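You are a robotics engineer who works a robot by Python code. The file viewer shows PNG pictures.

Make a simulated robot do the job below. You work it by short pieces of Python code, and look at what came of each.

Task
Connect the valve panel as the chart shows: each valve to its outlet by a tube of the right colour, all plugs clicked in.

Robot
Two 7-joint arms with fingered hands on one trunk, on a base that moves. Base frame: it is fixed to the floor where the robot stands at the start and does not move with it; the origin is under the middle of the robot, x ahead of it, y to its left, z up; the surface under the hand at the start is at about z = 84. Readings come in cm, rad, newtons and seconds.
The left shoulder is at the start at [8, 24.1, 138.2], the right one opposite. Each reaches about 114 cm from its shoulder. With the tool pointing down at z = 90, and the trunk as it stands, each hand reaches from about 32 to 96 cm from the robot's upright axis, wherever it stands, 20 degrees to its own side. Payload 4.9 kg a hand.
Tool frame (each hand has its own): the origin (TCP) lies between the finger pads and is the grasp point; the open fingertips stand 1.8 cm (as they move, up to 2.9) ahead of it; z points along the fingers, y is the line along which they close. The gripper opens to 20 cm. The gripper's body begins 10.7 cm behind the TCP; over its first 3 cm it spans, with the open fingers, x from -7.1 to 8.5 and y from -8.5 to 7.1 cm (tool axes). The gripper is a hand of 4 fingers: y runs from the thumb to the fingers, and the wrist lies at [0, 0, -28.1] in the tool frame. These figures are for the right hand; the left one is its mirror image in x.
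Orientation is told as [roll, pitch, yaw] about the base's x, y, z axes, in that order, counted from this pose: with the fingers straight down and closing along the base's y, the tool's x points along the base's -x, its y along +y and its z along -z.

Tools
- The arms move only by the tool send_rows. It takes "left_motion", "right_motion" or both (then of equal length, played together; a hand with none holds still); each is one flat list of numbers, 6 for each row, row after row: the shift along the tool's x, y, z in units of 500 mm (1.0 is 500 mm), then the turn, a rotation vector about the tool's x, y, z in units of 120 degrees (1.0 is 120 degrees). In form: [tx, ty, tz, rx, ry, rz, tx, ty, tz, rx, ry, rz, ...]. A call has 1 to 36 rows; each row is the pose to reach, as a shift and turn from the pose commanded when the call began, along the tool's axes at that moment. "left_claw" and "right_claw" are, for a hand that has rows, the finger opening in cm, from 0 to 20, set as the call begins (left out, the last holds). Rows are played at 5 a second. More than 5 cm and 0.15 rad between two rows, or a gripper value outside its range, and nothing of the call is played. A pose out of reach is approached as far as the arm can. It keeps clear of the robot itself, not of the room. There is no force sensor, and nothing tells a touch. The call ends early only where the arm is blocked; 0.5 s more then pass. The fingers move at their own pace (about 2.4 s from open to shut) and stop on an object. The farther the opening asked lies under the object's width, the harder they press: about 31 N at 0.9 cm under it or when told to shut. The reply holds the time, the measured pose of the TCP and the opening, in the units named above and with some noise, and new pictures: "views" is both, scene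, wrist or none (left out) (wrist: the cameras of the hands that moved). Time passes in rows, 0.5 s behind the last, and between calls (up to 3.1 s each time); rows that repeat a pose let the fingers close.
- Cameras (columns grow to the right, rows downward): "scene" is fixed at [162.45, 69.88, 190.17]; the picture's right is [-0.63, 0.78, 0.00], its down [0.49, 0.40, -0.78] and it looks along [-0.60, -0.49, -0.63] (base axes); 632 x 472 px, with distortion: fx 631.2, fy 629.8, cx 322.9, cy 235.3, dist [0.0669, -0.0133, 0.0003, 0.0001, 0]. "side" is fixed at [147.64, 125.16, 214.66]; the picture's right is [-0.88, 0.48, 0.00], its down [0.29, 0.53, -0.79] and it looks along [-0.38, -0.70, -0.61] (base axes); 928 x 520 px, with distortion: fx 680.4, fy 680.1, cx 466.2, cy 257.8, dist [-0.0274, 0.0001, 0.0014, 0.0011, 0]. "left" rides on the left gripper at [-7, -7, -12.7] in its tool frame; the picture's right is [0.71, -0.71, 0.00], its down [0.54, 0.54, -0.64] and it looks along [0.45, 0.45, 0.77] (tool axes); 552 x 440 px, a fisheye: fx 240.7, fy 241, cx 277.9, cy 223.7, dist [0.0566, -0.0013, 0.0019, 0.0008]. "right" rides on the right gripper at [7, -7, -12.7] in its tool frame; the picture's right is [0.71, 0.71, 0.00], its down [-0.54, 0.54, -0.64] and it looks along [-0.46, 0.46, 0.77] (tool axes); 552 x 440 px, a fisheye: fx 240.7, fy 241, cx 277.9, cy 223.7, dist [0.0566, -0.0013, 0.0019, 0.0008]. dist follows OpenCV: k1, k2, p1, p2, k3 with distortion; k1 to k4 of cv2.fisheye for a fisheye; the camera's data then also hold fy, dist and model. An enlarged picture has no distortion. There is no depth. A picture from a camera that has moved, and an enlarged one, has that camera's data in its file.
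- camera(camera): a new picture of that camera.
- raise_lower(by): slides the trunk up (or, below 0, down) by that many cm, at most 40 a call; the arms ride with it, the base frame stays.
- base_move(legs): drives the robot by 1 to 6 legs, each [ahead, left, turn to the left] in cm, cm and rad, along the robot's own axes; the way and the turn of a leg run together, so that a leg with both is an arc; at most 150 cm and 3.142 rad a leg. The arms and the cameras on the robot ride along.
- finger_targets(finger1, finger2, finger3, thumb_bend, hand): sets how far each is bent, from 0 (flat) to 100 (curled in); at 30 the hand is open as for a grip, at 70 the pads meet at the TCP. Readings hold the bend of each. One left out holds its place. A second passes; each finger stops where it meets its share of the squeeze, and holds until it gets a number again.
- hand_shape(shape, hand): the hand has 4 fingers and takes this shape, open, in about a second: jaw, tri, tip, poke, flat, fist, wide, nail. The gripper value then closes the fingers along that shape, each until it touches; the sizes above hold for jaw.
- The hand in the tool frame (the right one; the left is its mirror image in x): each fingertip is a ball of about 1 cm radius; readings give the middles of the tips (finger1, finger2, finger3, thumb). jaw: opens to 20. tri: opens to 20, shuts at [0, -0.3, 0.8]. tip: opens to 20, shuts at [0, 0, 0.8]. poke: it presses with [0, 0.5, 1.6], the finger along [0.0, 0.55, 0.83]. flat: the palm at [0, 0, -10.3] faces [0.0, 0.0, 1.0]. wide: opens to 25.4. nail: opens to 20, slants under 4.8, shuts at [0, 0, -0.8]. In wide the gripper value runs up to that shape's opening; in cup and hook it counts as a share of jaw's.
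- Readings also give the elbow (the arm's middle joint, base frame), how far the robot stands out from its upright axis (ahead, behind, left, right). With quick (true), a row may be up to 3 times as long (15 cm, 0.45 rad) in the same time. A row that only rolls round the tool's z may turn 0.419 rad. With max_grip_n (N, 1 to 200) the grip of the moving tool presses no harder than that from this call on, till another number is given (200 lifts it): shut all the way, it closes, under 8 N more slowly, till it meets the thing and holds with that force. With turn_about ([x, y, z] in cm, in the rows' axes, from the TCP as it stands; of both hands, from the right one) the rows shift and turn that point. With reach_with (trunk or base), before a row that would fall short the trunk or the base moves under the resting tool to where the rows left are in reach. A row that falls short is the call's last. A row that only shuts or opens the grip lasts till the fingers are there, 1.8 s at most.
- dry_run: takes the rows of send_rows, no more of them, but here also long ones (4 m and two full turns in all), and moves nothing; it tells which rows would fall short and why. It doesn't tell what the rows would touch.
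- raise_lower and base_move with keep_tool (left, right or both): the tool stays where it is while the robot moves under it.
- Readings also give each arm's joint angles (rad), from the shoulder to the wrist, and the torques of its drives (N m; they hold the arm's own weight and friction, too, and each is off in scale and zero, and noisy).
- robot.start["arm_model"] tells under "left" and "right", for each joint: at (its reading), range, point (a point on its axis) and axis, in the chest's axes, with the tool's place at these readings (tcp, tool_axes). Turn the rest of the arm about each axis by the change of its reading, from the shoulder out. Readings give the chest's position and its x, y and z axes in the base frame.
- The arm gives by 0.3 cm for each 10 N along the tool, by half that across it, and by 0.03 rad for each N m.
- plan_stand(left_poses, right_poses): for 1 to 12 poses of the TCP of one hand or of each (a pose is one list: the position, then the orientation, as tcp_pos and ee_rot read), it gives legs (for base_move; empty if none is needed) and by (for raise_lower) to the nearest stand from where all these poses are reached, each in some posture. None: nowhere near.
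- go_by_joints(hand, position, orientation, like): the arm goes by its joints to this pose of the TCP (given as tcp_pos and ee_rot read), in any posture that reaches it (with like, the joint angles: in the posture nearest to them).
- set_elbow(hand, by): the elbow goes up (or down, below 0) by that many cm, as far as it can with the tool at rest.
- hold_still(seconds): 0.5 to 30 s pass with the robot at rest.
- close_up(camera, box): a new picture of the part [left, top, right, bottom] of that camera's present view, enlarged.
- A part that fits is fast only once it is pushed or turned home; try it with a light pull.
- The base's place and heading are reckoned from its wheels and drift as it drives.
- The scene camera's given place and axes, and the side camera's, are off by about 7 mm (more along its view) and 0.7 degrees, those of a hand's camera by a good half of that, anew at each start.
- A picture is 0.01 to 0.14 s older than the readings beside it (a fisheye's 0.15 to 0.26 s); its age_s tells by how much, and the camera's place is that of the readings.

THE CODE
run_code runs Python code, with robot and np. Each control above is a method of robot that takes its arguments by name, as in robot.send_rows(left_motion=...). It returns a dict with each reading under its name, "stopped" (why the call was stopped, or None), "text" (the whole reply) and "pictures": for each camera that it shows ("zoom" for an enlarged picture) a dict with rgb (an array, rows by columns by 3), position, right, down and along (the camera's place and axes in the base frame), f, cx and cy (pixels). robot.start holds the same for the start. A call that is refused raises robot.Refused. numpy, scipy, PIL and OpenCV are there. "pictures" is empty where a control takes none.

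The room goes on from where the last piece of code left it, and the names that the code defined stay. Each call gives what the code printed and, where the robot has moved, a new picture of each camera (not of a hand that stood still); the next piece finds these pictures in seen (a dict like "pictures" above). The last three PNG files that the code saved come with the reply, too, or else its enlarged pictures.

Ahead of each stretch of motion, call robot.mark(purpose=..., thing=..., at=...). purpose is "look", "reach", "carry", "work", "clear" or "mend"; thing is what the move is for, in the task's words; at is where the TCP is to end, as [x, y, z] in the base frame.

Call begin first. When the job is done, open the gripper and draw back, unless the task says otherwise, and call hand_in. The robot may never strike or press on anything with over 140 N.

Request:
begin()

```text
The code runs in /workdir/runs/start0.
time_s: 0.0
left_tcp_pos: [61.95, 31.67, 130.86]
left_ee_rot: [0.0, 0.002, 0.0]
left_opening: 20.0
left_shape: jaw
left_bend: [30.0, 30.0, 30.0, 30.0]
left_fingertips: [[-11.01, 0.01, 0.79], [0.04, 10.93, 0.81], [10.94, -0.03, 0.85], [0.0, -11.06, 0.81]]
left_joint angles: [0.974, 1.592, -1.098, 1.874, 1.742, -2.012, 2.515]
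left_joint torques: [0.38, 30.36, 13.09, 0.08, 0.1, -0.13, 0.13]
left_elbow: [36.1, 58.87, 141.25]
right_tcp_pos: [67.89, -20.4, 121.18]
right_ee_rot: [-0.001, 0.003, 0.0]
right_opening: 20.0
right_shape: jaw
right_bend: [30.0, 30.0, 30.0, 30.0]
right_fingertips: [[10.95, -0.01, 0.87], [-0.11, 10.91, 0.8], [-10.91, -0.02, 0.78], [0.05, -11.04, 0.79]]
right_joint angles: [-0.829, 1.396, 1.15, 1.789, -1.475, -2.014, -2.471]
right_joint torques: [-1.51, 31.7, -13.45, 1.64, -0.19, 0.11, 0.05]
right_elbow: [40.77, 6.02, 132.12]
trunk travel left (down, up): [-40.0, 44.0]
robot x, y, heading: [-0.16, -0.21, 0.001]
stands out: [79.9, 30.0, 68.1, 34.8]
chest position: [0.69, 0.28, 138.21]
chest axes: [[1.0, 0.0, -0.0048], [0.0, 1.0, -0.0021], [0.0048, 0.0021, 1.0]]
at 0 s; pictures: scene, right, left, side
```

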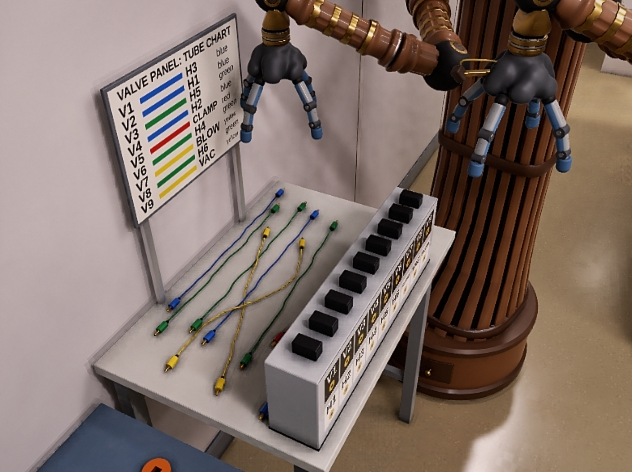

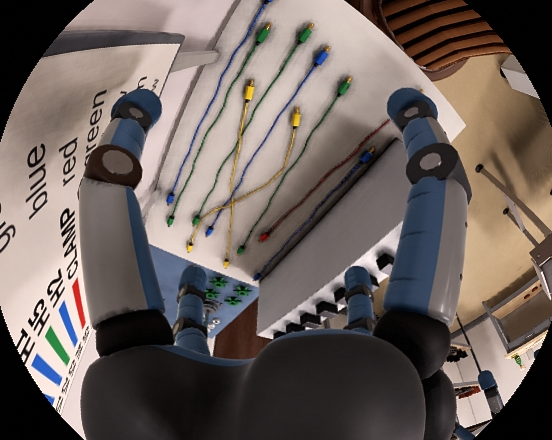

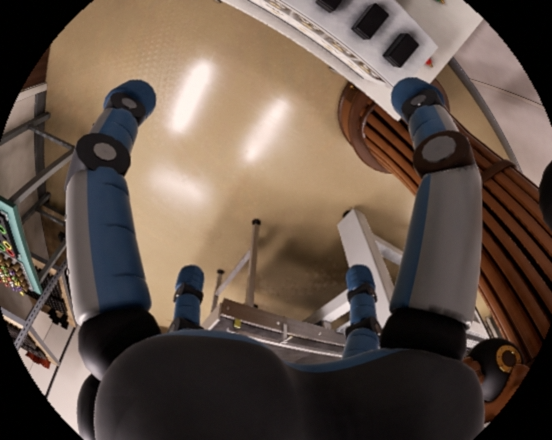

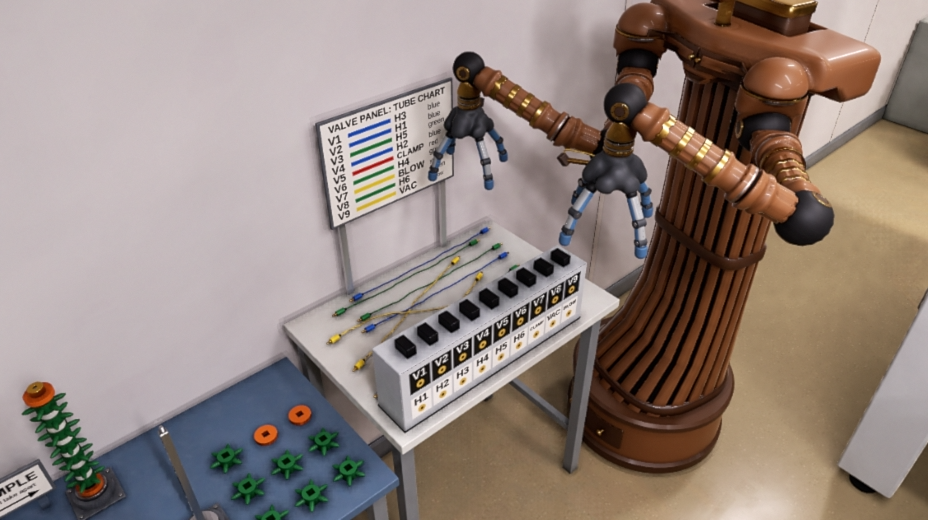

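```python
import numpy as np, cv2
from PIL import Image
print(robot.start.keys())
print(robot.start["arm_model"])
for k,v in robot.start["pictures"].items():
    print(k,{kk:vv for kk,vv in v.items() if kk!='rgb'})
r=robot.close_up(camera="scene",box=[90,0,260,230])
Image.fromarray(r["pictures"]["zoom"]["rgb"]).save("a.png")
print({kk:vv for kk,vv in r["pictures"]["zoom"].items() if kk!='rgb'}, r["pictures"]["zoom"]["rgb"].shape)
r=robot.close_up(camera="side",box=[360,230,620,450])
Image.fromarray(r["pictures"]["zoom"]["rgb"]).save("b.png")
r=robot.close_up(camera="scene",box=[130,170,380,440])
Image.fromarray(r["pictures"]["zoom"]["rgb"]).save("c.png")
```

```text
dict_keys(['stopped', 'text', 'time_s', 'left_tcp_pos', 'left_ee_rot', 'left_opening', 'left_shape', 'left_bend', 'left_fingertips', 'left_joint angles', 'left_joint torques', 'left_elbow', 'right_tcp_pos', 'right_ee_rot', 'right_opening', 'right_shape', 'right_bend', 'right_fingertips', 'right_joint angles', 'right_joint torques', 'right_elbow', 'trunk travel left (down, up)', 'robot x, y, heading', 'stands out', 'chest position', 'chest axes', 'pictures', 'arm_model'])
{'left': {'at': [0.97424, 1.59244, -1.09834, 1.87518, 1.74114, -2.01149, 2.51467], 'range': [[-1.8675, 1.8675], [-1.15192, 2.16421], [-2.56563, 2.56563], [0.03491, 2.56563], [-2.86234, 2.86234], [-2.00713, 2.00713], [-3.00197, 3.00197]], 'point': [[7.28, 23.78, 11.13], [7.33, 23.8, 0.1], [14.87, 34.9, 0.45], [35.47, 58.68, 3.16], [45.55, 51.61, 9.49], [60.35, 31.01, 21.52], [60.41, 31.04, 14.52]], 'axis': [[-0.0048, -0.0021, 1.0], [0.8272, -0.5618, 0.0028], [-0.5616, -0.827, -0.0261], [0.3915, -0.2378, -0.8889], [-0.5271, 0.7339, -0.4285], [-0.8097, -0.5867, -0.0089], [-0.0085, -0.0035, 1.0]], 'slides': [False, False, False, False, False, False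, False], 'tcp': [60.58, 31.11, -6.55], 'tool_axes': [[-1.0, 0.0, -0.0085], [-0.0001, 1.0, 0.0035], [0.0085, 0.0035, -1.0]]}, 'right': {'at': [-0.82903, 1.39644, 1.1507, 1.78914, -1.4755, -2.01341, -2.47121], 'range': [[-1.8675, 1.8675], [-1.15192, 2.16421], [-2.56563, 2.56563], [0.03491, 2.56563], [-2.86234, 2.86234], [-2.00713, 2.00713], [-3.00197, 3.00197]], 'point': [[7.28, -24.41, 11.03], [7.33, -24.39, 0.0], [16.27, -14.64, -2.26], [40.1, 5.76, -5.87], [50.81, -1.18, -0.5], [66.46, -21.1, 11.6], [66.52, -21.07, 4.6]], 'axis': [[0.0048, 0.0021, -1.0], [0.7373, -0.6756, 0.0021], [0.6661, 0.7265, -0.1687], [0.1981, -0.3904, -0.8991], [0.5576, -0.7095, 0.431], [-0.7836, -0.6212, -0.0088], [0.0087, 0.0032, -1.0]], 'slides': [False, False, False, False, False, False, False], 'tcp': [66.7, -21.01, -16.47], 'tool_axes': [[-1.0, 0.0, -0.0087], [0.0, 1.0, 0.0032], [0.0087, 0.0032, -1.0]]}}
scene {'position': array([162.45,  69.88, 190.17]), 'right': array([-0.6302,  0.7764,  0.    ]), 'down': array([ 0.488 ,  0.3961, -0.7778]), 'along': array([-0.6039, -0.4901, -0.6286]), 'f': 631.2, 'cx': 322.9, 'cy': 235.3, 'fy': 629.8, 'dist': array([ 0.0669, -0.0133,  0.0003,  0.0001,  0.    ]), 'model': 'radial', 'age_s': 0.083}
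right {'position': array([ 60.92, -27.46, 133.83]), 'right': array([-7.077e-01,  7.065e-01,  2.000e-04]), 'down': array([0.5417, 0.5424, 0.6421]), 'along': array([ 0.4535,  0.4545, -0.7666]), 'f': 240.7, 'cx': 277.9, 'cy': 223.7, 'fy': 241.0, 'dist': array([ 0.0566, -0.0013,  0.0019,  0.0008]), 'model': 'fisheye', 'age_s': 0.209}
left {'position': array([ 68.84,  24.63, 143.62]), 'right': array([-0.7077, -0.7065,  0.0016]), 'down': array([-0.5398,  0.5422,  0.644 ]), 'along': array([-0.4558,  0.4548, -0.765 ]), 'f': 240.7, 'cx': 277.9, 'cy': 223.7, 'fy': 241.0, 'dist': array([ 0.0566, -0.0013,  0.0019,  0.0008]), 'model': 'fisheye', 'age_s': 0.171}
side {'position': array([147.64, 125.16, 214.66]), 'right': array([-0.8794,  0.4761,  0.    ]), 'down': array([ 0.2888,  0.5335, -0.7949]), 'along': array([-0.3785, -0.6991, -0.6067]), 'f': 680.4, 'cx': 466.2, 'cy': 257.8, 'fy': 680.1, 'dist': array([-0.0274,  0.0001,  0.0014,  0.0011,  0.    ]), 'model': 'radial', 'age_s': 0.056}
{'position': array([162.45,  69.88, 190.17]), 'right': array([-0.6302,  0.7764,  0.    ]), 'down': array([ 0.488 ,  0.3961, -0.7778]), 'along': array([-0.6039, -0.4901, -0.6286]), 'f': 1305.8, 'cx': 619.2, 'cy': 483.3, 'age_s': 0.083} (472, 632, 3)
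at 0 s; pictures: a.png, b.png, c.png
```

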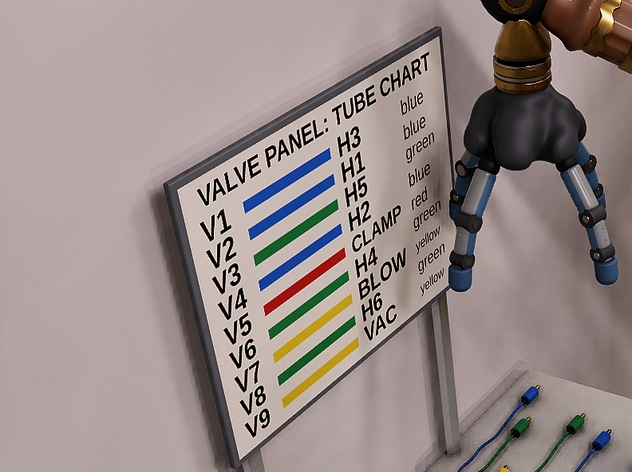

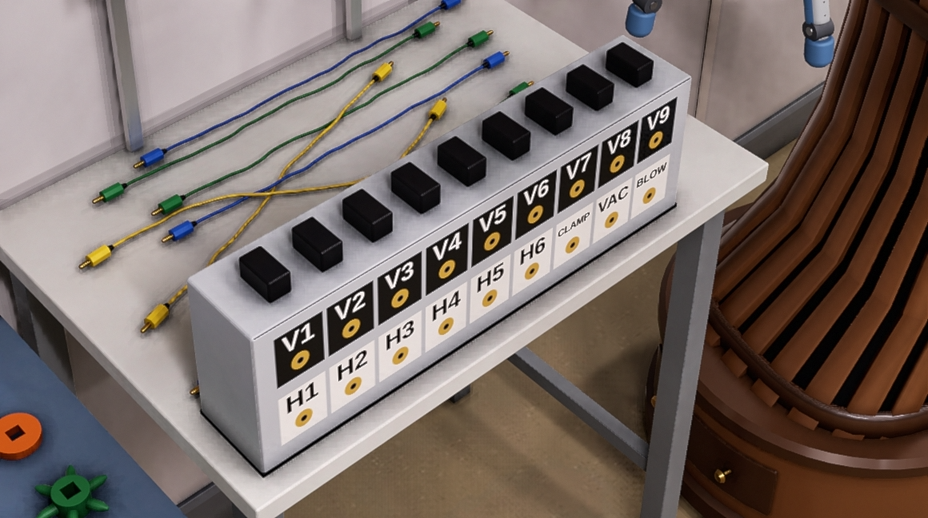

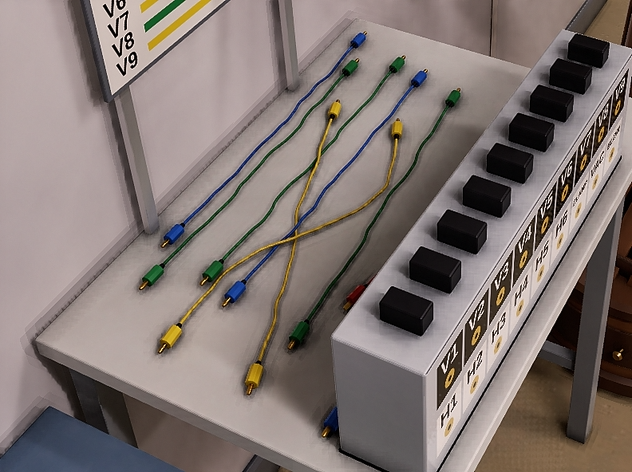

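```python
import pickle
def ray(p,u,v):
    if p.get('model')=='fisheye':
        K=np.array([[p['f'],0,p['cx']],[0,p['fy'],p['cy']],[0,0,1.]])
        x=(u-p['cx'])/p['f']; y=(v-p['cy'])/p['fy']; td=np.hypot(x,y); th=td
        k=p['dist']
        for _ in range(20):
            f=th*(1+k[0]*th**2+k[1]*th**4+k[2]*th**6+k[3]*th**8)-td
            df=1+3*k[0]*th**2+5*k[1]*th**4+7*k[2]*th**6+9*k[3]*th**8
            th-=f/df
        s=np.sin(th)/max(td,1e-9)
        d=np.array([x*s,y*s,np.cos(th)])
    elif p.get('model')=='radial':
        K=np.array([[p['f'],0,p['cx']],[0,p['fy'],p['cy']],[0,0,1.]])
        xy=cv2.undistortPoints(np.array([[[u,v]]],float),K,np.array(p['dist'],float))[0,0]
        d=np.array([xy[0],xy[1],1.])
    else:
        d=np.array([(u-p['cx'])/p['f'],(v-p['cy'])/p.get('fy',p['f']),1.])
    w=d[0]*p['right']+d[1]*p['down']+d[2]*p['along']
    return np.array(p['position'],float),w/np.linalg.norm(w)
def proj(p,X):
    X=np.atleast_2d(np.array(X,float))-p['position']
    c=np.stack([X@p['right'],X@p['down'],X@p['along']],1)
    if p.get('model')=='fisheye':
        r=np.hypot(c[:,0],c[:,1]); th=np.arctan2(r,c[:,2]); k=p['dist']
        td=th*(1+k[0]*th**2+k[1]*th**4+k[2]*th**6+k[3]*th**8)
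        x=c[:,0]/np.maximum(r,1e-9)*td; y=c[:,1]/np.maximum(r,1e-9)*td
    else:
        x=c[:,0]/c[:,2]; y=c[:,1]/c[:,2]
        if p.get('model')=='radial':
            k1,k2,p1,p2,k3=p['dist']; r2=x*x+y*y; g=1+k1*r2+k2*r2**2+k3*r2**3
            x,y=x*g+2*p1*x*y+p2*(r2+2*x*x), y*g+p1*(r2+2*y*y)+2*p2*x*y
    return np.stack([x*p['f']+p['cx'],y*p.get('fy',p['f'])+p['cy']],1)
def tri(rs):
    A=np.zeros((3,3));b=np.zeros(3)
    for o,d in rs:
        M=np.eye(3)-np.outer(d,d);A+=M;b+=M@o
    X=np.linalg.solve(A,b)
    return X,[float(np.linalg.norm(np.cross(X-o,d))) for o,d in rs]
def onplane(r,ax,val):
    o,d=r; return o+d*(val-o[ax])/d[ax]
Z={}
def zoom(cam,box,name):
    r=robot.close_up(camera=cam,box=[int(b) for b in box]); p=r["pictures"]["zoom"]; Z[name]=p
    Image.fromarray(p["rgb"]).save(name+".png"); return p
np.set_printoptions(precision=2,suppress=True,linewidth=150)
zoom("side",[395,340,515,430],"s1")
zoom("side",[490,260,610,350],"s2")
zoom("scene",[290,300,420,440],"c1")
```

```text
at 0 s; pictures: s1.png, s2.png, c1.png
```

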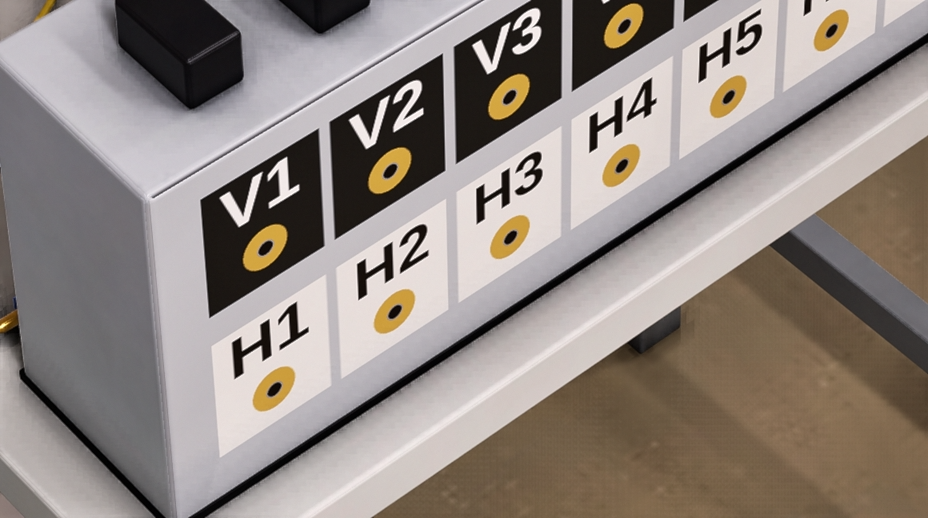

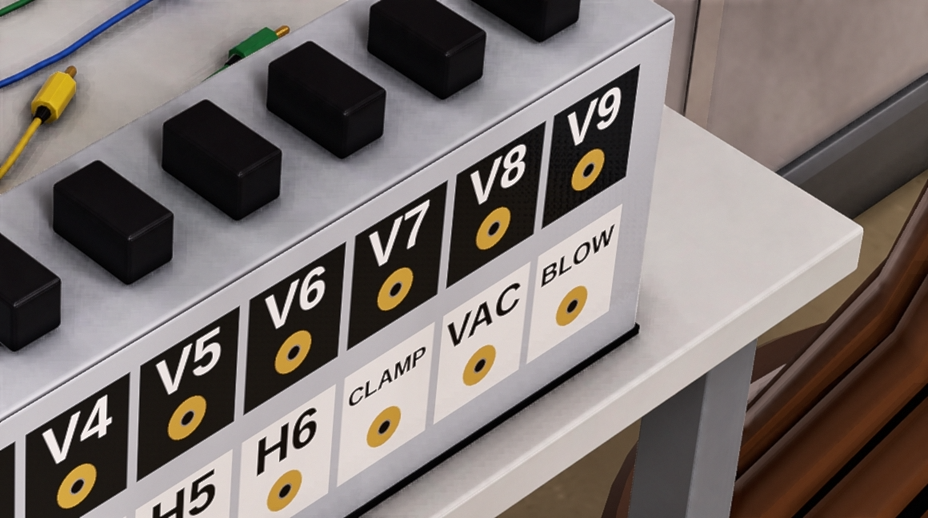

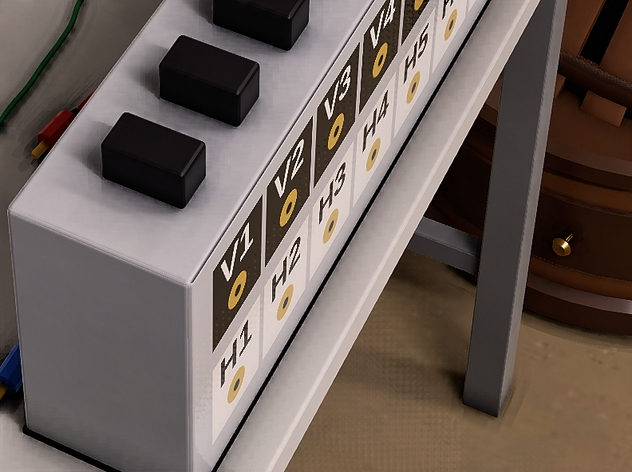

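```python
zoom("scene",[350,190,460,340],"c2")
zoom("scene",[140,290,270,400],"c3")
zoom("scene",[245,180,350,260],"c4")
```

```text
at 0 s; pictures: c2.png, c3.png, c4.png
```

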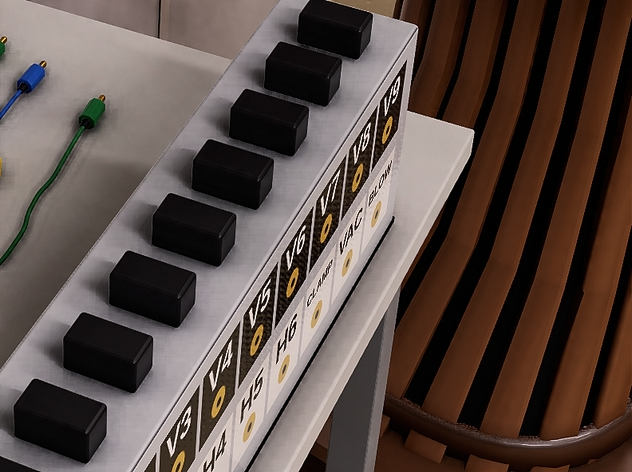

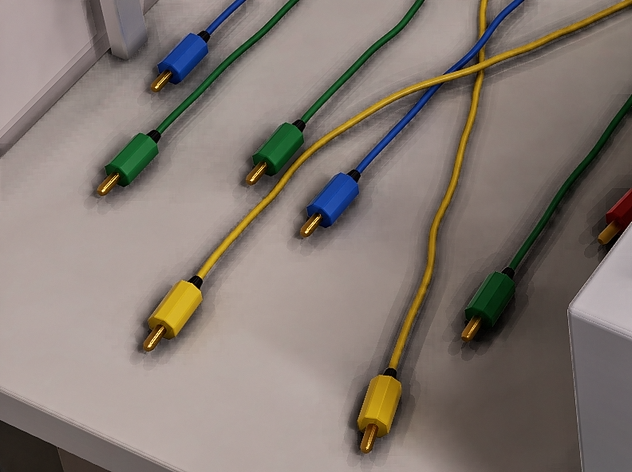

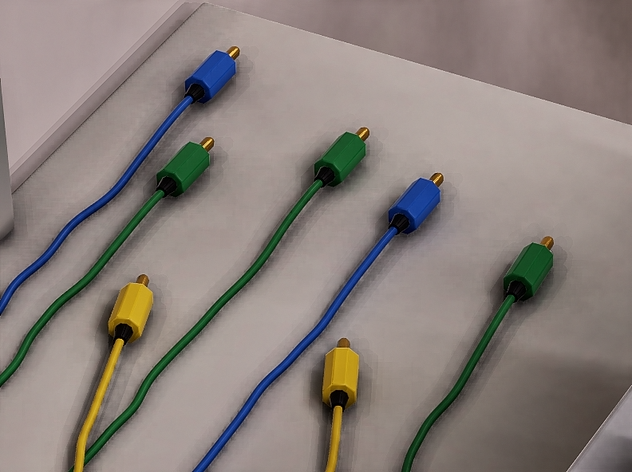

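```python
zoom("right",[150,130,330,300],"r1")
zoom("right",[220,0,420,180],"r2")
zoom("side",[310,270,430,380],"s3")
```

```text
at 0 s; pictures: r1.png, r2.png, s3.png
```

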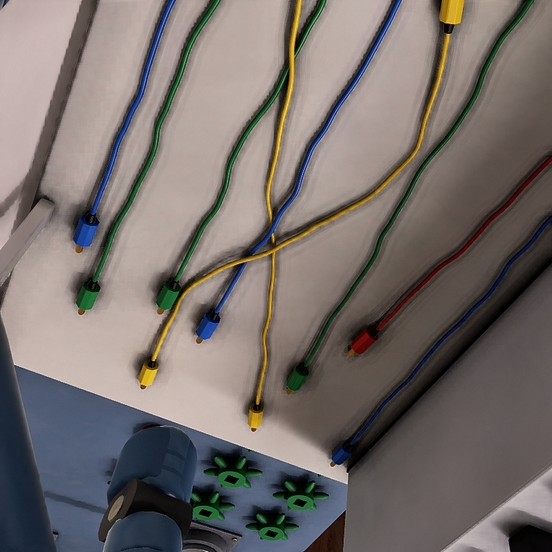

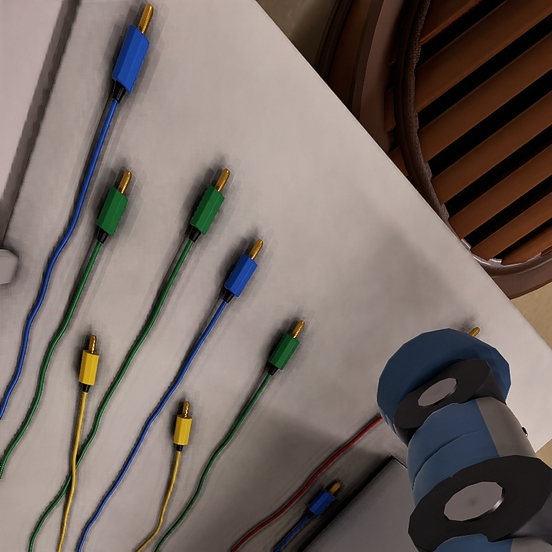

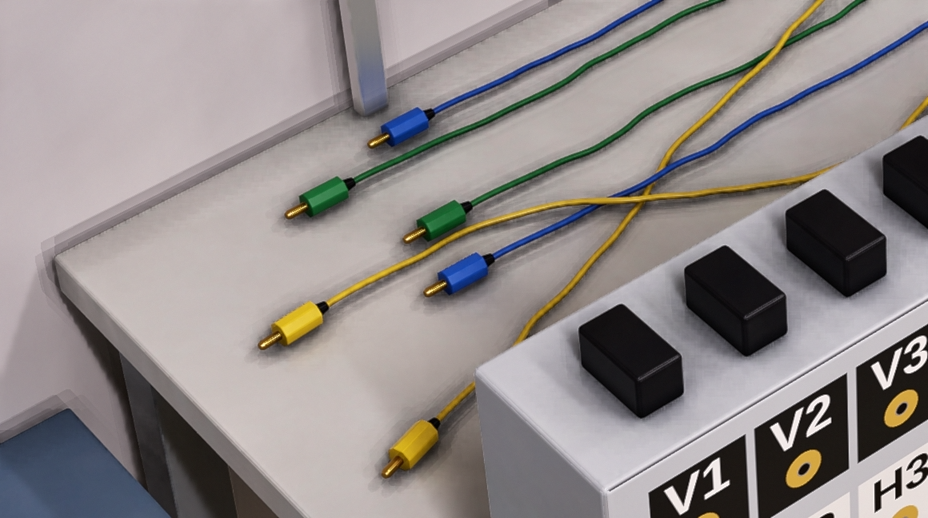

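```python
def T(*obs):
    X,e=tri([ray(Z[n],u,v) for n,u,v in obs]); return X,np.round(e,2)
print('V1',T(('s1',265,247),('c1',237.5,290)))
print('H1',T(('s1',274,389),('c1',237,385)))
print('V2',T(('s1',390,170),('c1',288.5,208)))
print('H2',T(('s1',394,311),('c1',285.5,303)))
print('V3',T(('s1',509,96),('c1',336,132)))
print('H3',T(('s1',510,237),('c1',331,226)))
print('V5',T(('s2',187,418),('c2',257,339)))
print('V6',T(('s2',293,352),('c2',293,281)))
print('V7',T(('s2',395,289),('c2',326,228)))
print('V8',T(('s2',493,228),('c2',357.5,177)))
print('V9',T(('s2',588,169),('c2',387.5,130)))
print('BLOW',T(('s2',571,305),('c2',377,215)))
print('VAC',T(('s2',479,365),('c2',347,263)))
print('CLAMP',T(('s2',383,427),('c2',316,315)))
print('corner top front V1',T(('s1',150,198),('c1',190,284)))
print('corner top back V1',T(('s3',477,371),('c1',9,210)))
print('corner top front V9',T(('s2',673,18),('c2',417,26)))
print('corner bot front V9',T(('s2',639,331),('c2',394,218)))
print('table corner',T(('s2',862,229),('c2',473,130)))
print('valve V1 top corner',T(('s1',187,61),('c1',184,171)))
print('plug tips')
print('b1',T(('s3',369,145),('c3',155,89),('r1',79,252)))
print('g1',T(('s3',286,215),('c3',99,193),('r1',81,314)))
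print('g2',T(('s3',404,240),('c3',248,183),('r1',160,313)))
print('b2',T(('s3',425,294),('c3',302,235),('r1',199,343)))
print('y1',T(('s3',259,347),('c3',146,349),('r1',143,390)))
print('y2',T(('s3',384,475),('c3',365,451),('r1',254,431)))
print('b1 back',T(('s3',432,112),('c3',206,35),('r1',92,210)))
print('y1 back',T(('s3',326,305),('c3',198,278),('r1',153,356)))
print('other ends')
print('b1',T(('c4',238,48),('r2',150,4)))
print('g1',T(('c4',212,139),('r2',129,171)))
print('g2',T(('c4',367,129),('r2',227,169)))
print('b2',T(('c4',441,174),('r2',261,240)))
print('g3',T(('c4',550,238),('r2',302,320)))
print('y2',T(('c4',144,275),('r2',94,335)))
print('y1',T(('c4',344,339),('r2',186,401)))
```

```text
V1 (array([105.86,  26.02,  97.05]), array([0.28, 0.28]))
H1 (array([105.81,  26.03,  88.5 ]), array([0.32, 0.32]))
V2 (array([99.61, 24.68, 97.  ]), array([0.21, 0.21]))
H2 (array([99.61, 24.71, 88.53]), array([0.26, 0.26]))
V3 (array([93.43, 23.38, 97.02]), array([0.15, 0.15]))
H3 (array([93.36, 23.36, 88.48]), array([0.23, 0.23]))
V5 (array([80.94, 20.73, 97.05]), array([0.14, 0.14]))
V6 (array([74.74, 19.43, 97.1 ]), array([0.11, 0.11]))
V7 (array([68.47, 18.04, 96.98]), array([0.04, 0.04]))
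V8 (array([62.26, 16.72, 97.  ]), array([0., 0.]))
V9 (array([56.05, 15.43, 96.99]), array([0.07, 0.07]))
BLOW (array([56.2 , 15.58, 88.68]), array([0.06, 0.06]))
VAC (array([62.24, 16.72, 88.48]), array([0.02, 0.02]))
CLAMP (array([68.47, 18.02, 88.43]), array([0.05, 0.05]))
corner top front V1 (array([110.88,  26.91, 103.3 ]), array([0.27, 0.27]))
corner top back V1 (array([113.33,  16.91, 103.62]), array([0.3, 0.3]))
corner top front V9 (array([ 51.04,  14.16, 103.22]), array([0.06, 0.06]))
corner bot front V9 (array([50.64, 14.32, 83.74]), array([0.07, 0.07]))
table corner (array([35.77, 13.17, 83.25]), array([0.04, 0.04]))
valve V1 top corner (array([107.79,  24.02, 106.77]), array([0.35, 0.35]))
plug tips
b1 (array([105.79, -22.97,  84.69]), array([0.41, 0.63, 0.5 ]))
g1 (array([112.51, -19.28,  84.73]), array([0.41, 0.57, 0.45]))
g2 (array([107.09, -13.89,  84.62]), array([0.35, 0.52, 0.41]))
b2 (array([107.75,  -8.95,  84.66]), array([0.36, 0.47, 0.39]))
y1 (array([117.69,  -9.29,  84.83]), array([0.47, 0.57, 0.43]))
y2 (array([115.01,   3.4 ,  84.68]), array([0.4 , 0.48, 0.35]))
b1 back (array([101.13, -24.31,  84.41]), array([0.37, 0.64, 0.51]))
y1 back (array([112.95, -11.14,  84.38]), array([0.46, 0.61, 0.42]))
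other ends
b1 (array([ 51.05, -36.05,  84.15]), array([0.7, 0.7]))
g1 (array([ 57.7 , -31.71,  84.31]), array([0.65, 0.65]))
g2 (array([ 52.22, -26.49,  84.08]), array([0.61, 0.61]))
b2 (array([ 52.82, -21.27,  84.12]), array([0.55, 0.55]))
g3 (array([ 53.43, -14.12,  84.06]), array([0.5, 0.5]))
y2 (array([ 67.71, -26.75,  84.57]), array([0.56, 0.56]))
y1 (array([ 65.4 , -16.62,  84.38]), array([0.55, 0.55]))
at 0 s; pictures: none, as the robot has not moved
```

```python
zoom("scene",[430,20,600,190],"h1")
zoom("side",[530,130,680,270],"h2")
zoom("side",[300,60,520,310],"h3")
```

```text
at 0 s; pictures: h1.png, h2.png, h3.png
```

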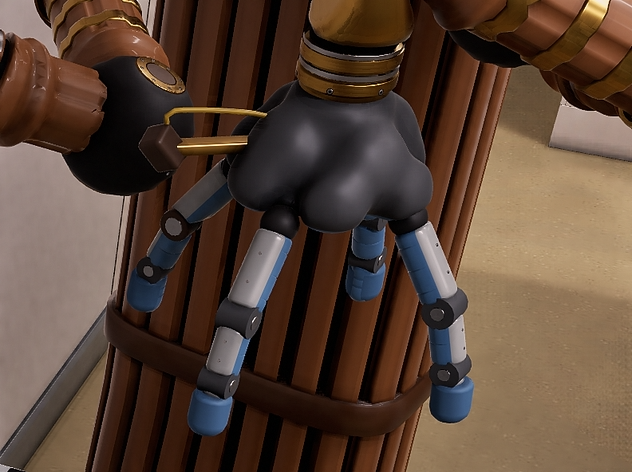

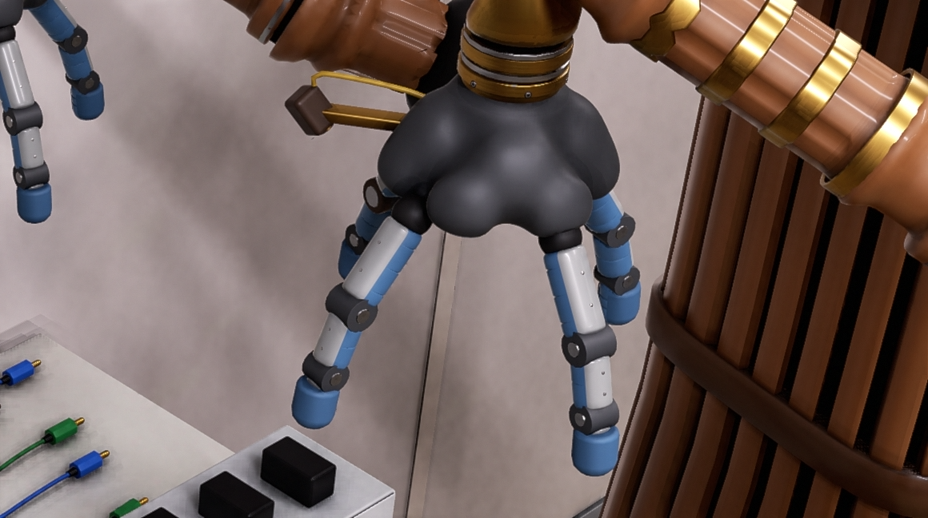

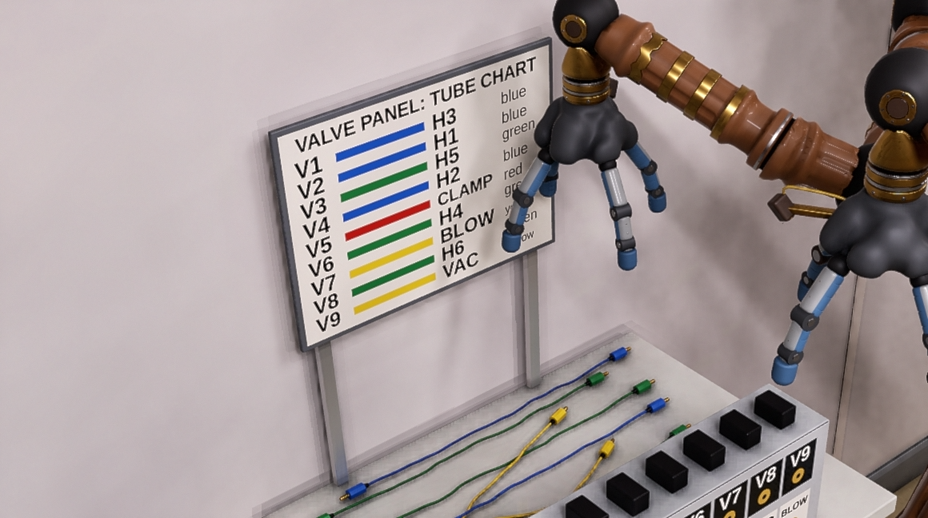

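```python
from scipy.spatial.transform import Rotation as Rot
for k in ['scene','side','left','right']: Z[k+'0']=robot.start['pictures'][k]
ang=np.arctan2(26.02-15.43,105.86-56.05); print(np.degrees(ang))
U=np.array([np.cos(ang),np.sin(ang),0]); N=np.array([-np.sin(ang),np.cos(ang),0]); UP=np.array([0,0,1.])
O=np.array([80.95,20.73,0])
def P(X): X=np.array(X)-O; return np.array([X@U,X@N,X[2]])
def W(p): return O+p[0]*U+p[1]*N+p[2]*UP
def TP(*obs):
    X,e=T(*obs); return P(X),e
print('chart TL',TP(('h3',268,132),('scene0',99,90)))
print('chart TR',TP(('h3',551,38),('scene0',236,12)))
print('chart BL',TP(('h3',304,351),('scene0',136,226)))
print('post L foot',TP(('h3',340,484),('scene0',160,302)))
print('post R foot',TP(('h3',534,386),('scene0',241,221)))
print('table far L',TP(('s3',57,256),('scene0',93,365)))
print('table far R',TP(('h3',634,334),('c4',204,3)))
print('table near R',TP(('s2',862,229),('c2',473,130)))
print('table near L',P(onplane(ray(Z['side0'],404,447),2,83.7)))
print('panel', TP(('s1',150,198),('c1',190,284)),TP(('s3',477,371),('c1',9,210)),TP(('s2',673,18),('c2',417,26)))
print('robot axis',P([0,0,0]))
for n,a,b in [('b1L',(79,252),(92,210)),('g1L',(81,314),(94,279)),('g2L',(160,313),(178,280)),('b2L',(199,343),(216,311)),('y1L',(143,390),(153,356)),('y2L',(254,431),(258,403)),('g3L',(289,393),(305,361)),('rL',(348,355),(378,327)),('b3L',(332,465),(353,443))]:
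    print(n,P(onplane(ray(Z['r1'],*a),2,84.6)),P(onplane(ray(Z['r1'],*b),2,84.6)))
for n,a,b in [('b1R',(150,4),(115,100)),('g1R',(129,171),(100,241)),('g2R',(227,169),(190,241)),('b2R',(261,240),(225,301)),('y1R',(186,401),(179,451)),('y2R',(94,335),(84,392)),('g3R',(302,320),(269,375)),('rR',(478,328),(385,415)),('b3R',(340,483),(304,518))]:
    print(n,P(onplane(ray(Z['r2'],*a),2,84.6)),P(onplane(ray(Z['r2'],*b),2,84.6)))
print(P(onplane(ray(Z['r2'],392,457),2,83.7)),P(onplane(ray(Z['r1'],348,470),2,83.7)))
```

```text
12.00281483991482
chart TL (array([ 17.92, -48.65, 141.29]), array([0.27, 0.27]))
chart TR (array([-24.77, -48.8 , 141.18]), array([0.28, 0.28]))
chart BL (array([ 17.71, -47.93, 111.22]), array([0.24, 0.24]))
post L foot (array([ 13.92, -50.2 ,  85.24]), array([0.27, 0.27]))
post R foot (array([-22.77, -51.82,  83.73]), array([0.07, 0.07]))
table far L (array([ 35.28, -50.38,  85.72]), array([0.37, 0.37]))
table far R (array([-44.74, -52.64,  83.61]), array([0.03, 0.03]))
table near R (array([-45.77,   2.  ,  83.25]), array([0.04, 0.04]))
table near L [33.78  3.53 83.7 ]
panel (array([ 30.56,  -0.18, 103.3 ]), array([0.27, 0.27])) (array([ 30.87, -10.47, 103.62]), array([0.3, 0.3])) (array([-30.62,  -0.2 , 103.22]), array([0.06, 0.06]))
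robot axis [-83.49  -3.44   0.  ]
b1L [ 15.61 -48.39  84.6 ] [ 10.51 -48.71  84.6 ]
g1L [ 23.   -46.11  84.6 ] [ 17.96 -46.32  84.6 ]
g2L [ 18.65 -39.65  84.6 ] [ 13.78 -39.67  84.6 ]
b2L [ 20.37 -34.91  84.6 ] [ 15.41 -35.15  84.6 ]
y1L [ 30.31 -37.34  84.6 ] [ 24.72 -38.21  84.6 ]
y2L [ 30.06 -24.27  84.6 ] [ 25.41 -25.95  84.6 ]
g3L [ 22.08 -23.82  84.6 ] [ 16.77 -24.65  84.6 ]
rL [ 13.57 -21.32  84.6 ] [  8.56 -20.77  84.6 ]
b3L [ 30.77 -13.58  84.6 ] [ 25.72 -13.58  84.6 ]
b1R [-40.6  -49.86  84.6 ] [-35.78 -49.7   84.6 ]
g1R [-33.29 -47.    84.6 ] [-28.54 -46.89  84.6 ]
g2R [-37.49 -40.74  84.6 ] [-32.6  -40.64  84.6 ]
b2R [-35.85 -35.76  84.6 ] [-31.09 -35.67  84.6 ]
y1R [-22.72 -33.8   84.6 ] [-18.38 -31.55  84.6 ]
y2R [-22.55 -44.18  84.6 ] [-17.86 -42.74  84.6 ]
g3R [-33.81 -28.94  84.6 ] [-28.94 -28.42  84.6 ]
rR [-42.16 -15.01  84.6 ] [-32.73 -16.02  84.6 ]
b3R [-25.39 -14.39  84.6 ] [-20.19 -14.68  84.6 ]
[-30.43 -11.33  83.7 ] [ 31.68 -10.87  83.7 ]
at 0 s; pictures: none, as the robot has not moved
```

```python
robot.mark(purpose="look",thing="pinch shape for the plugs",at=[61.95,31.67,130.86])
r=robot.finger_targets(finger1=100,finger2=60,finger3=100,thumb_bend=60,hand="left")
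print(r['text'])
zoom("scene",[430,20,600,190],"h1")
zoom("side",[530,130,680,270],"h2")
```

```text
time_s: 2.1
left_tcp_pos: [61.62, 31.63, 130.98]
left_ee_rot: [-0.002, 0.002, 0.0]
left_opening: 2.31
left_shape: fingers
left_bend: [73.0, 60.0, 73.0, 60.0]
left_fingertips: [[-0.98, 0.03, -0.36], [-0.02, 3.49, 0.94], [0.97, 0.03, -0.4], [0.05, -3.54, 0.83]]
left_joint angles: [0.974, 1.593, -1.096, 1.88, 1.745, -2.012, 2.52]
left_joint torques: [0.26, 29.57, 12.6, -0.31, 0.25, -0.16, 0.13]
left_elbow: [36.1, 58.87, 141.25]
right_tcp_pos: [67.86, -20.41, 121.22]
right_ee_rot: [-0.001, 0.003, 0.0]
right_opening: 20.0
right_shape: jaw
right_bend: [30.0, 30.0, 30.0, 30.0]
right_fingertips: [[10.95, -0.01, 0.87], [-0.11, 10.91, 0.8], [-10.91, -0.02, 0.78], [0.05, -11.04, 0.79]]
right_joint angles: [-0.829, 1.396, 1.15, 1.789, -1.477, -2.014, -2.471]
right_joint torques: [-1.44, 31.43, -13.35, 1.65, -0.13, 0.2, 0.05]
right_elbow: [40.77, 6.02, 132.12]
trunk travel left (down, up): [-40.0, 44.0]
robot x, y, heading: [-0.16, -0.21, 0.001]
stands out: [79.9, 30.0, 68.1, 34.8]
chest position: [0.68, 0.28, 138.21]
chest axes: [[1.0, 0.0, -0.0047], [0.0, 1.0, -0.0021], [0.0047, 0.0021, 1.0]]
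at 2 s; pictures: scene, left, side, h1.png, h2.png
```

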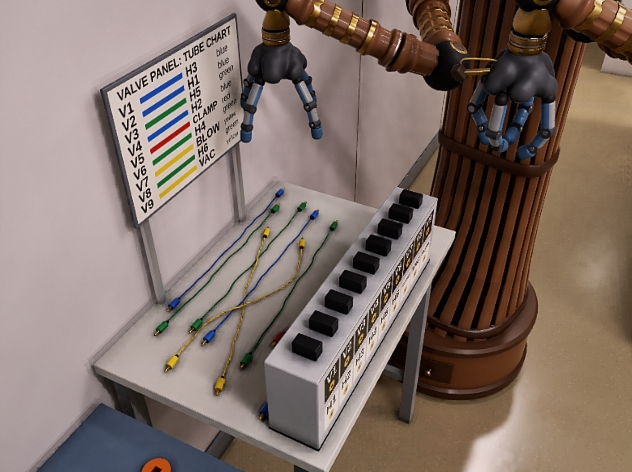

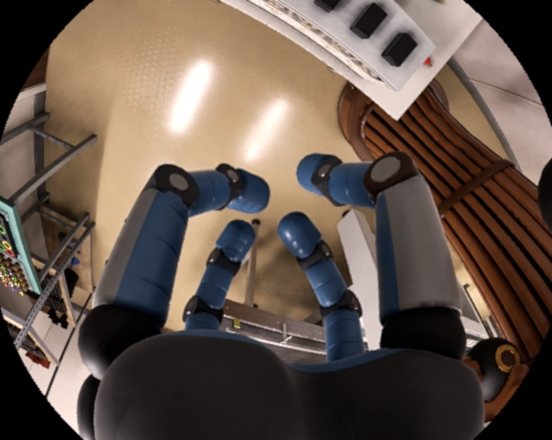

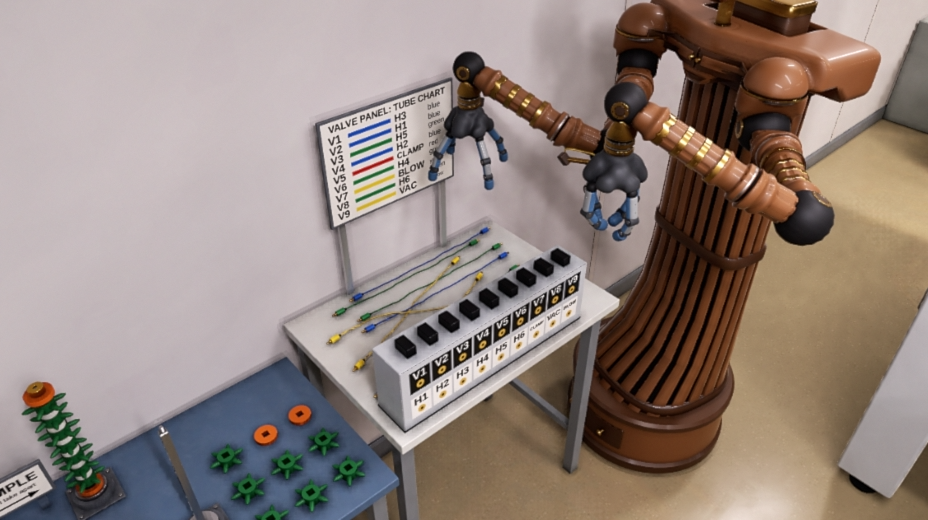

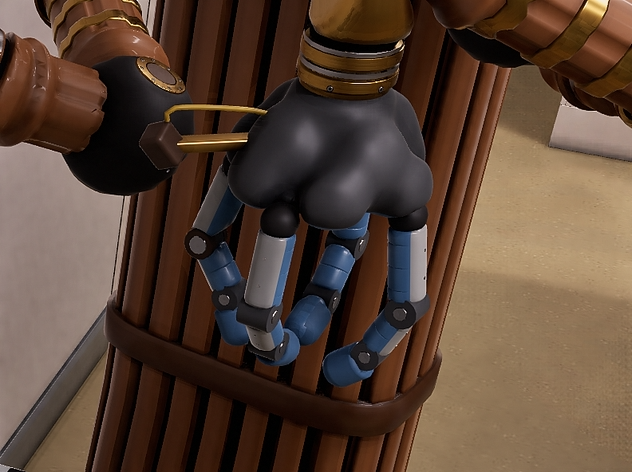

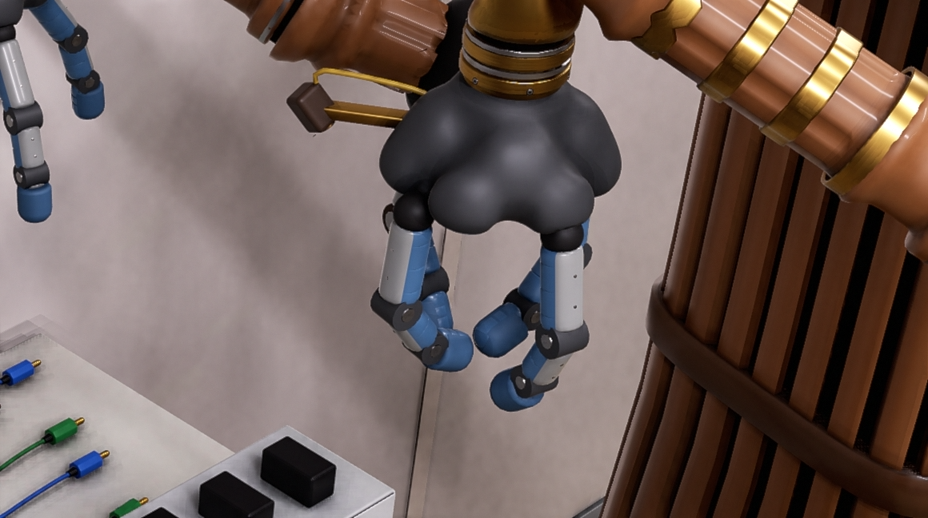

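```python
r=robot.finger_targets(finger1=100,finger3=58,hand="left")
print(r['left_bend'],r['left_fingertips'])
r=robot.hold_still(seconds=0.5)
print(r['left_bend'],r['left_fingertips'])
zoom("side",[530,130,680,270],"h1")
r=robot.finger_targets(finger3=100,hand="left")
print(r['left_bend'],r['left_fingertips'])
zoom("side",[530,130,680,270],"h2")
zoom("scene",[450,40,590,170],"h3")
```

```text
[96.0, 60.0, 57.0, 60.0] [[2.61, 0.02, -4.59], [-0.02, 3.49, 0.94], [4.19, 0.03, 0.73], [0.05, -3.54, 0.83]]
[100.0, 60.0, 57.0, 60.0] [[2.63, 0.04, -5.77], [-0.02, 3.49, 0.94], [4.19, 0.03, 0.73], [0.05, -3.54, 0.83]]
[100.0, 60.0, 79.0, 60.0] [[2.63, 0.04, -5.77], [-0.02, 3.49, 0.94], [-0.2, 0.08, -1.41], [0.05, -3.54, 0.83]]
at 5 s; pictures: scene, left, side, h1.png, h2.png, h3.png
```

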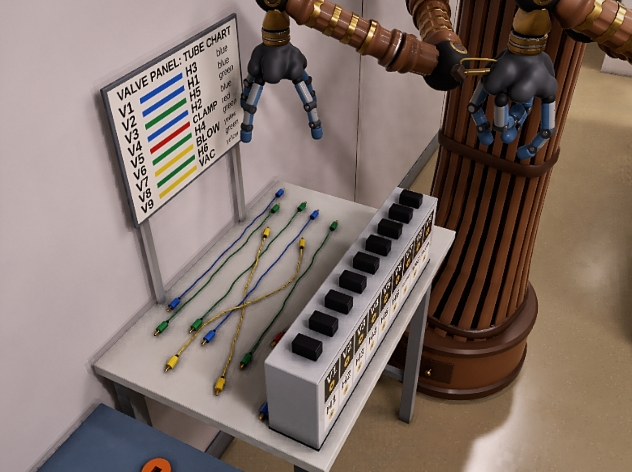

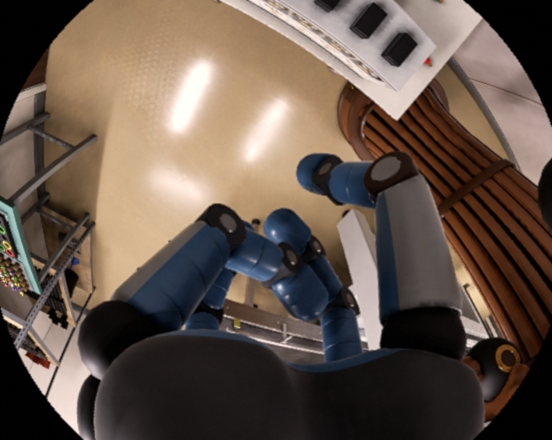

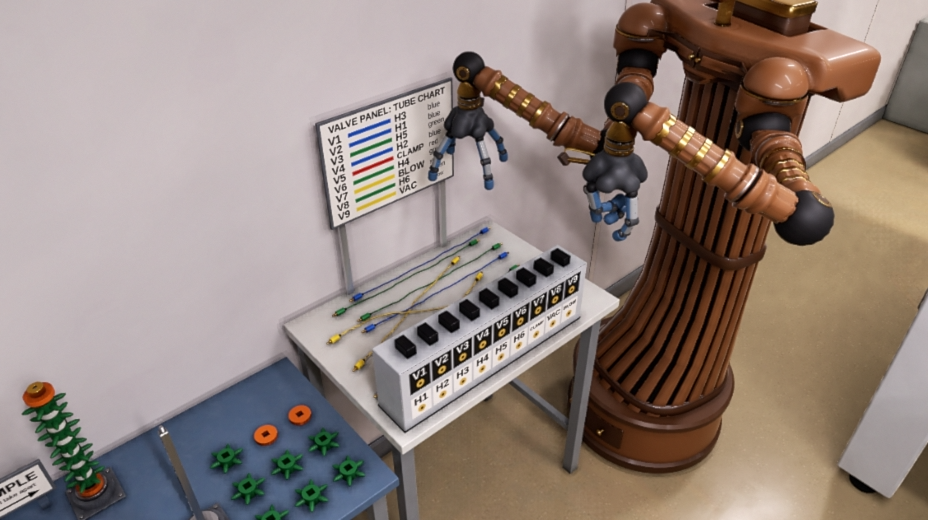

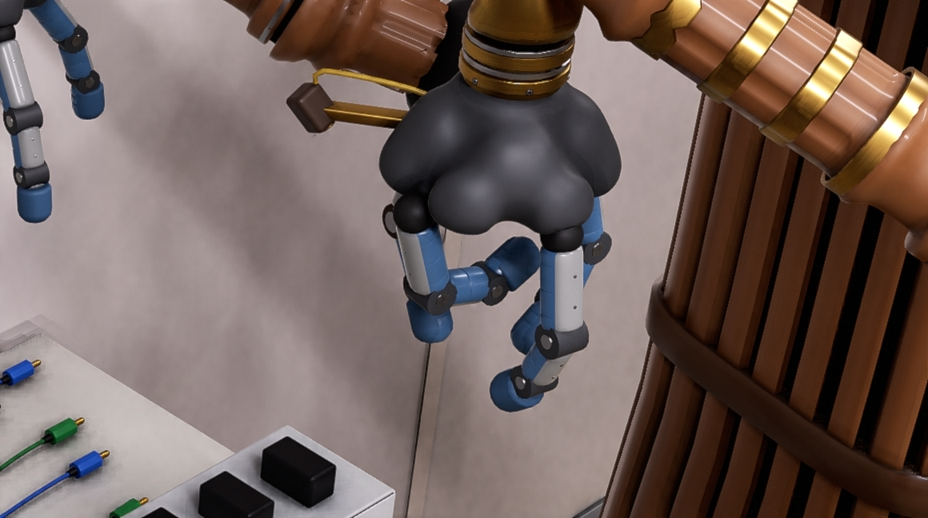

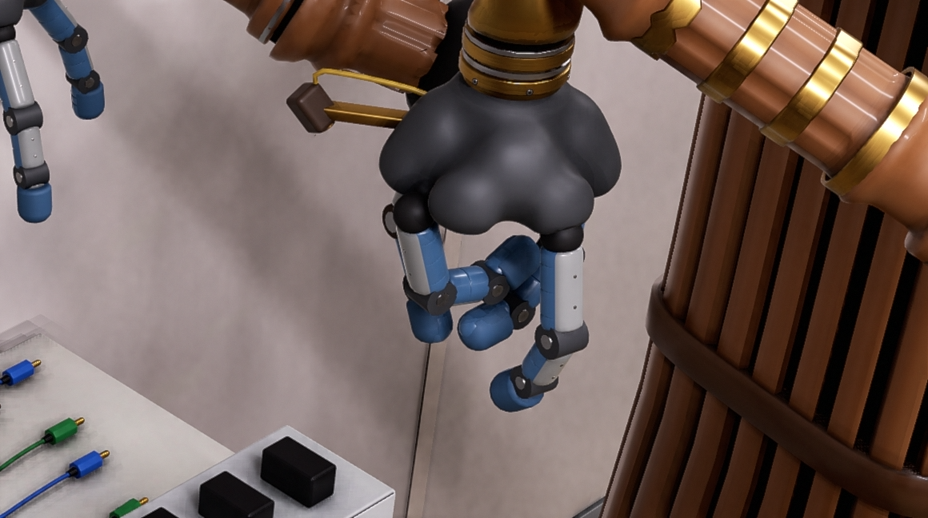

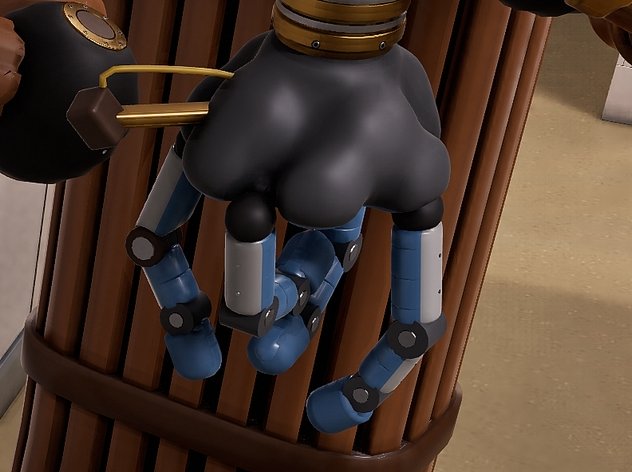

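```python
R0=np.diag([-1.,1,-1])
def Rm(rpy): return Rot.from_euler('xyz',rpy).as_matrix()@R0
def rpy_of(R): return Rot.from_matrix(R@R0).as_euler('xyz')
last=r
tp=np.array(r['left_tcp_pos']);Rl=Rm(r['left_ee_rot'])
for nm,a,b in [('base',(561,238),(418,215)),('knuckle cap',(546,341),(407,339)),('dist cap',(523,384),(359,394)),('tip',(513,390),(331,412)),('f1 base',(412,211),(250,215)),('f3 tip',(478,329),(270,352)),('thumb tip',(431,324),(197,357)),('cam',(310,107),(97,119))]:
    X,e=T(('h2',)+a,('h3',)+b); print(nm,Rl.T@(X-tp),e)
zoom("side",[560,0,800,480],"t1")
zoom("left",[150,100,400,350],"t2")
zoom("side",[380,380,640,520],"t3")
```

```text
base [ 0.1   5.53 -9.43] [0.29 0.29]
knuckle cap [-0.94  6.79 -3.67] [0.25 0.25]
dist cap [-0.42  5.02  0.45] [0.13 0.13]
tip [0.3  3.55 2.24] [0.29 0.29]
f1 base [-5.92 -0.17 -9.93] [0.24 0.24]
f3 tip [ 0.37 -0.26  0.2 ] [0.29 0.29]
thumb tip [-0.19 -3.81  1.66] [0.19 0.19]
cam [ -8.01  -7.59 -13.36] [0.32 0.32]
at 5 s; pictures: t1.png, t2.png, t3.png
```

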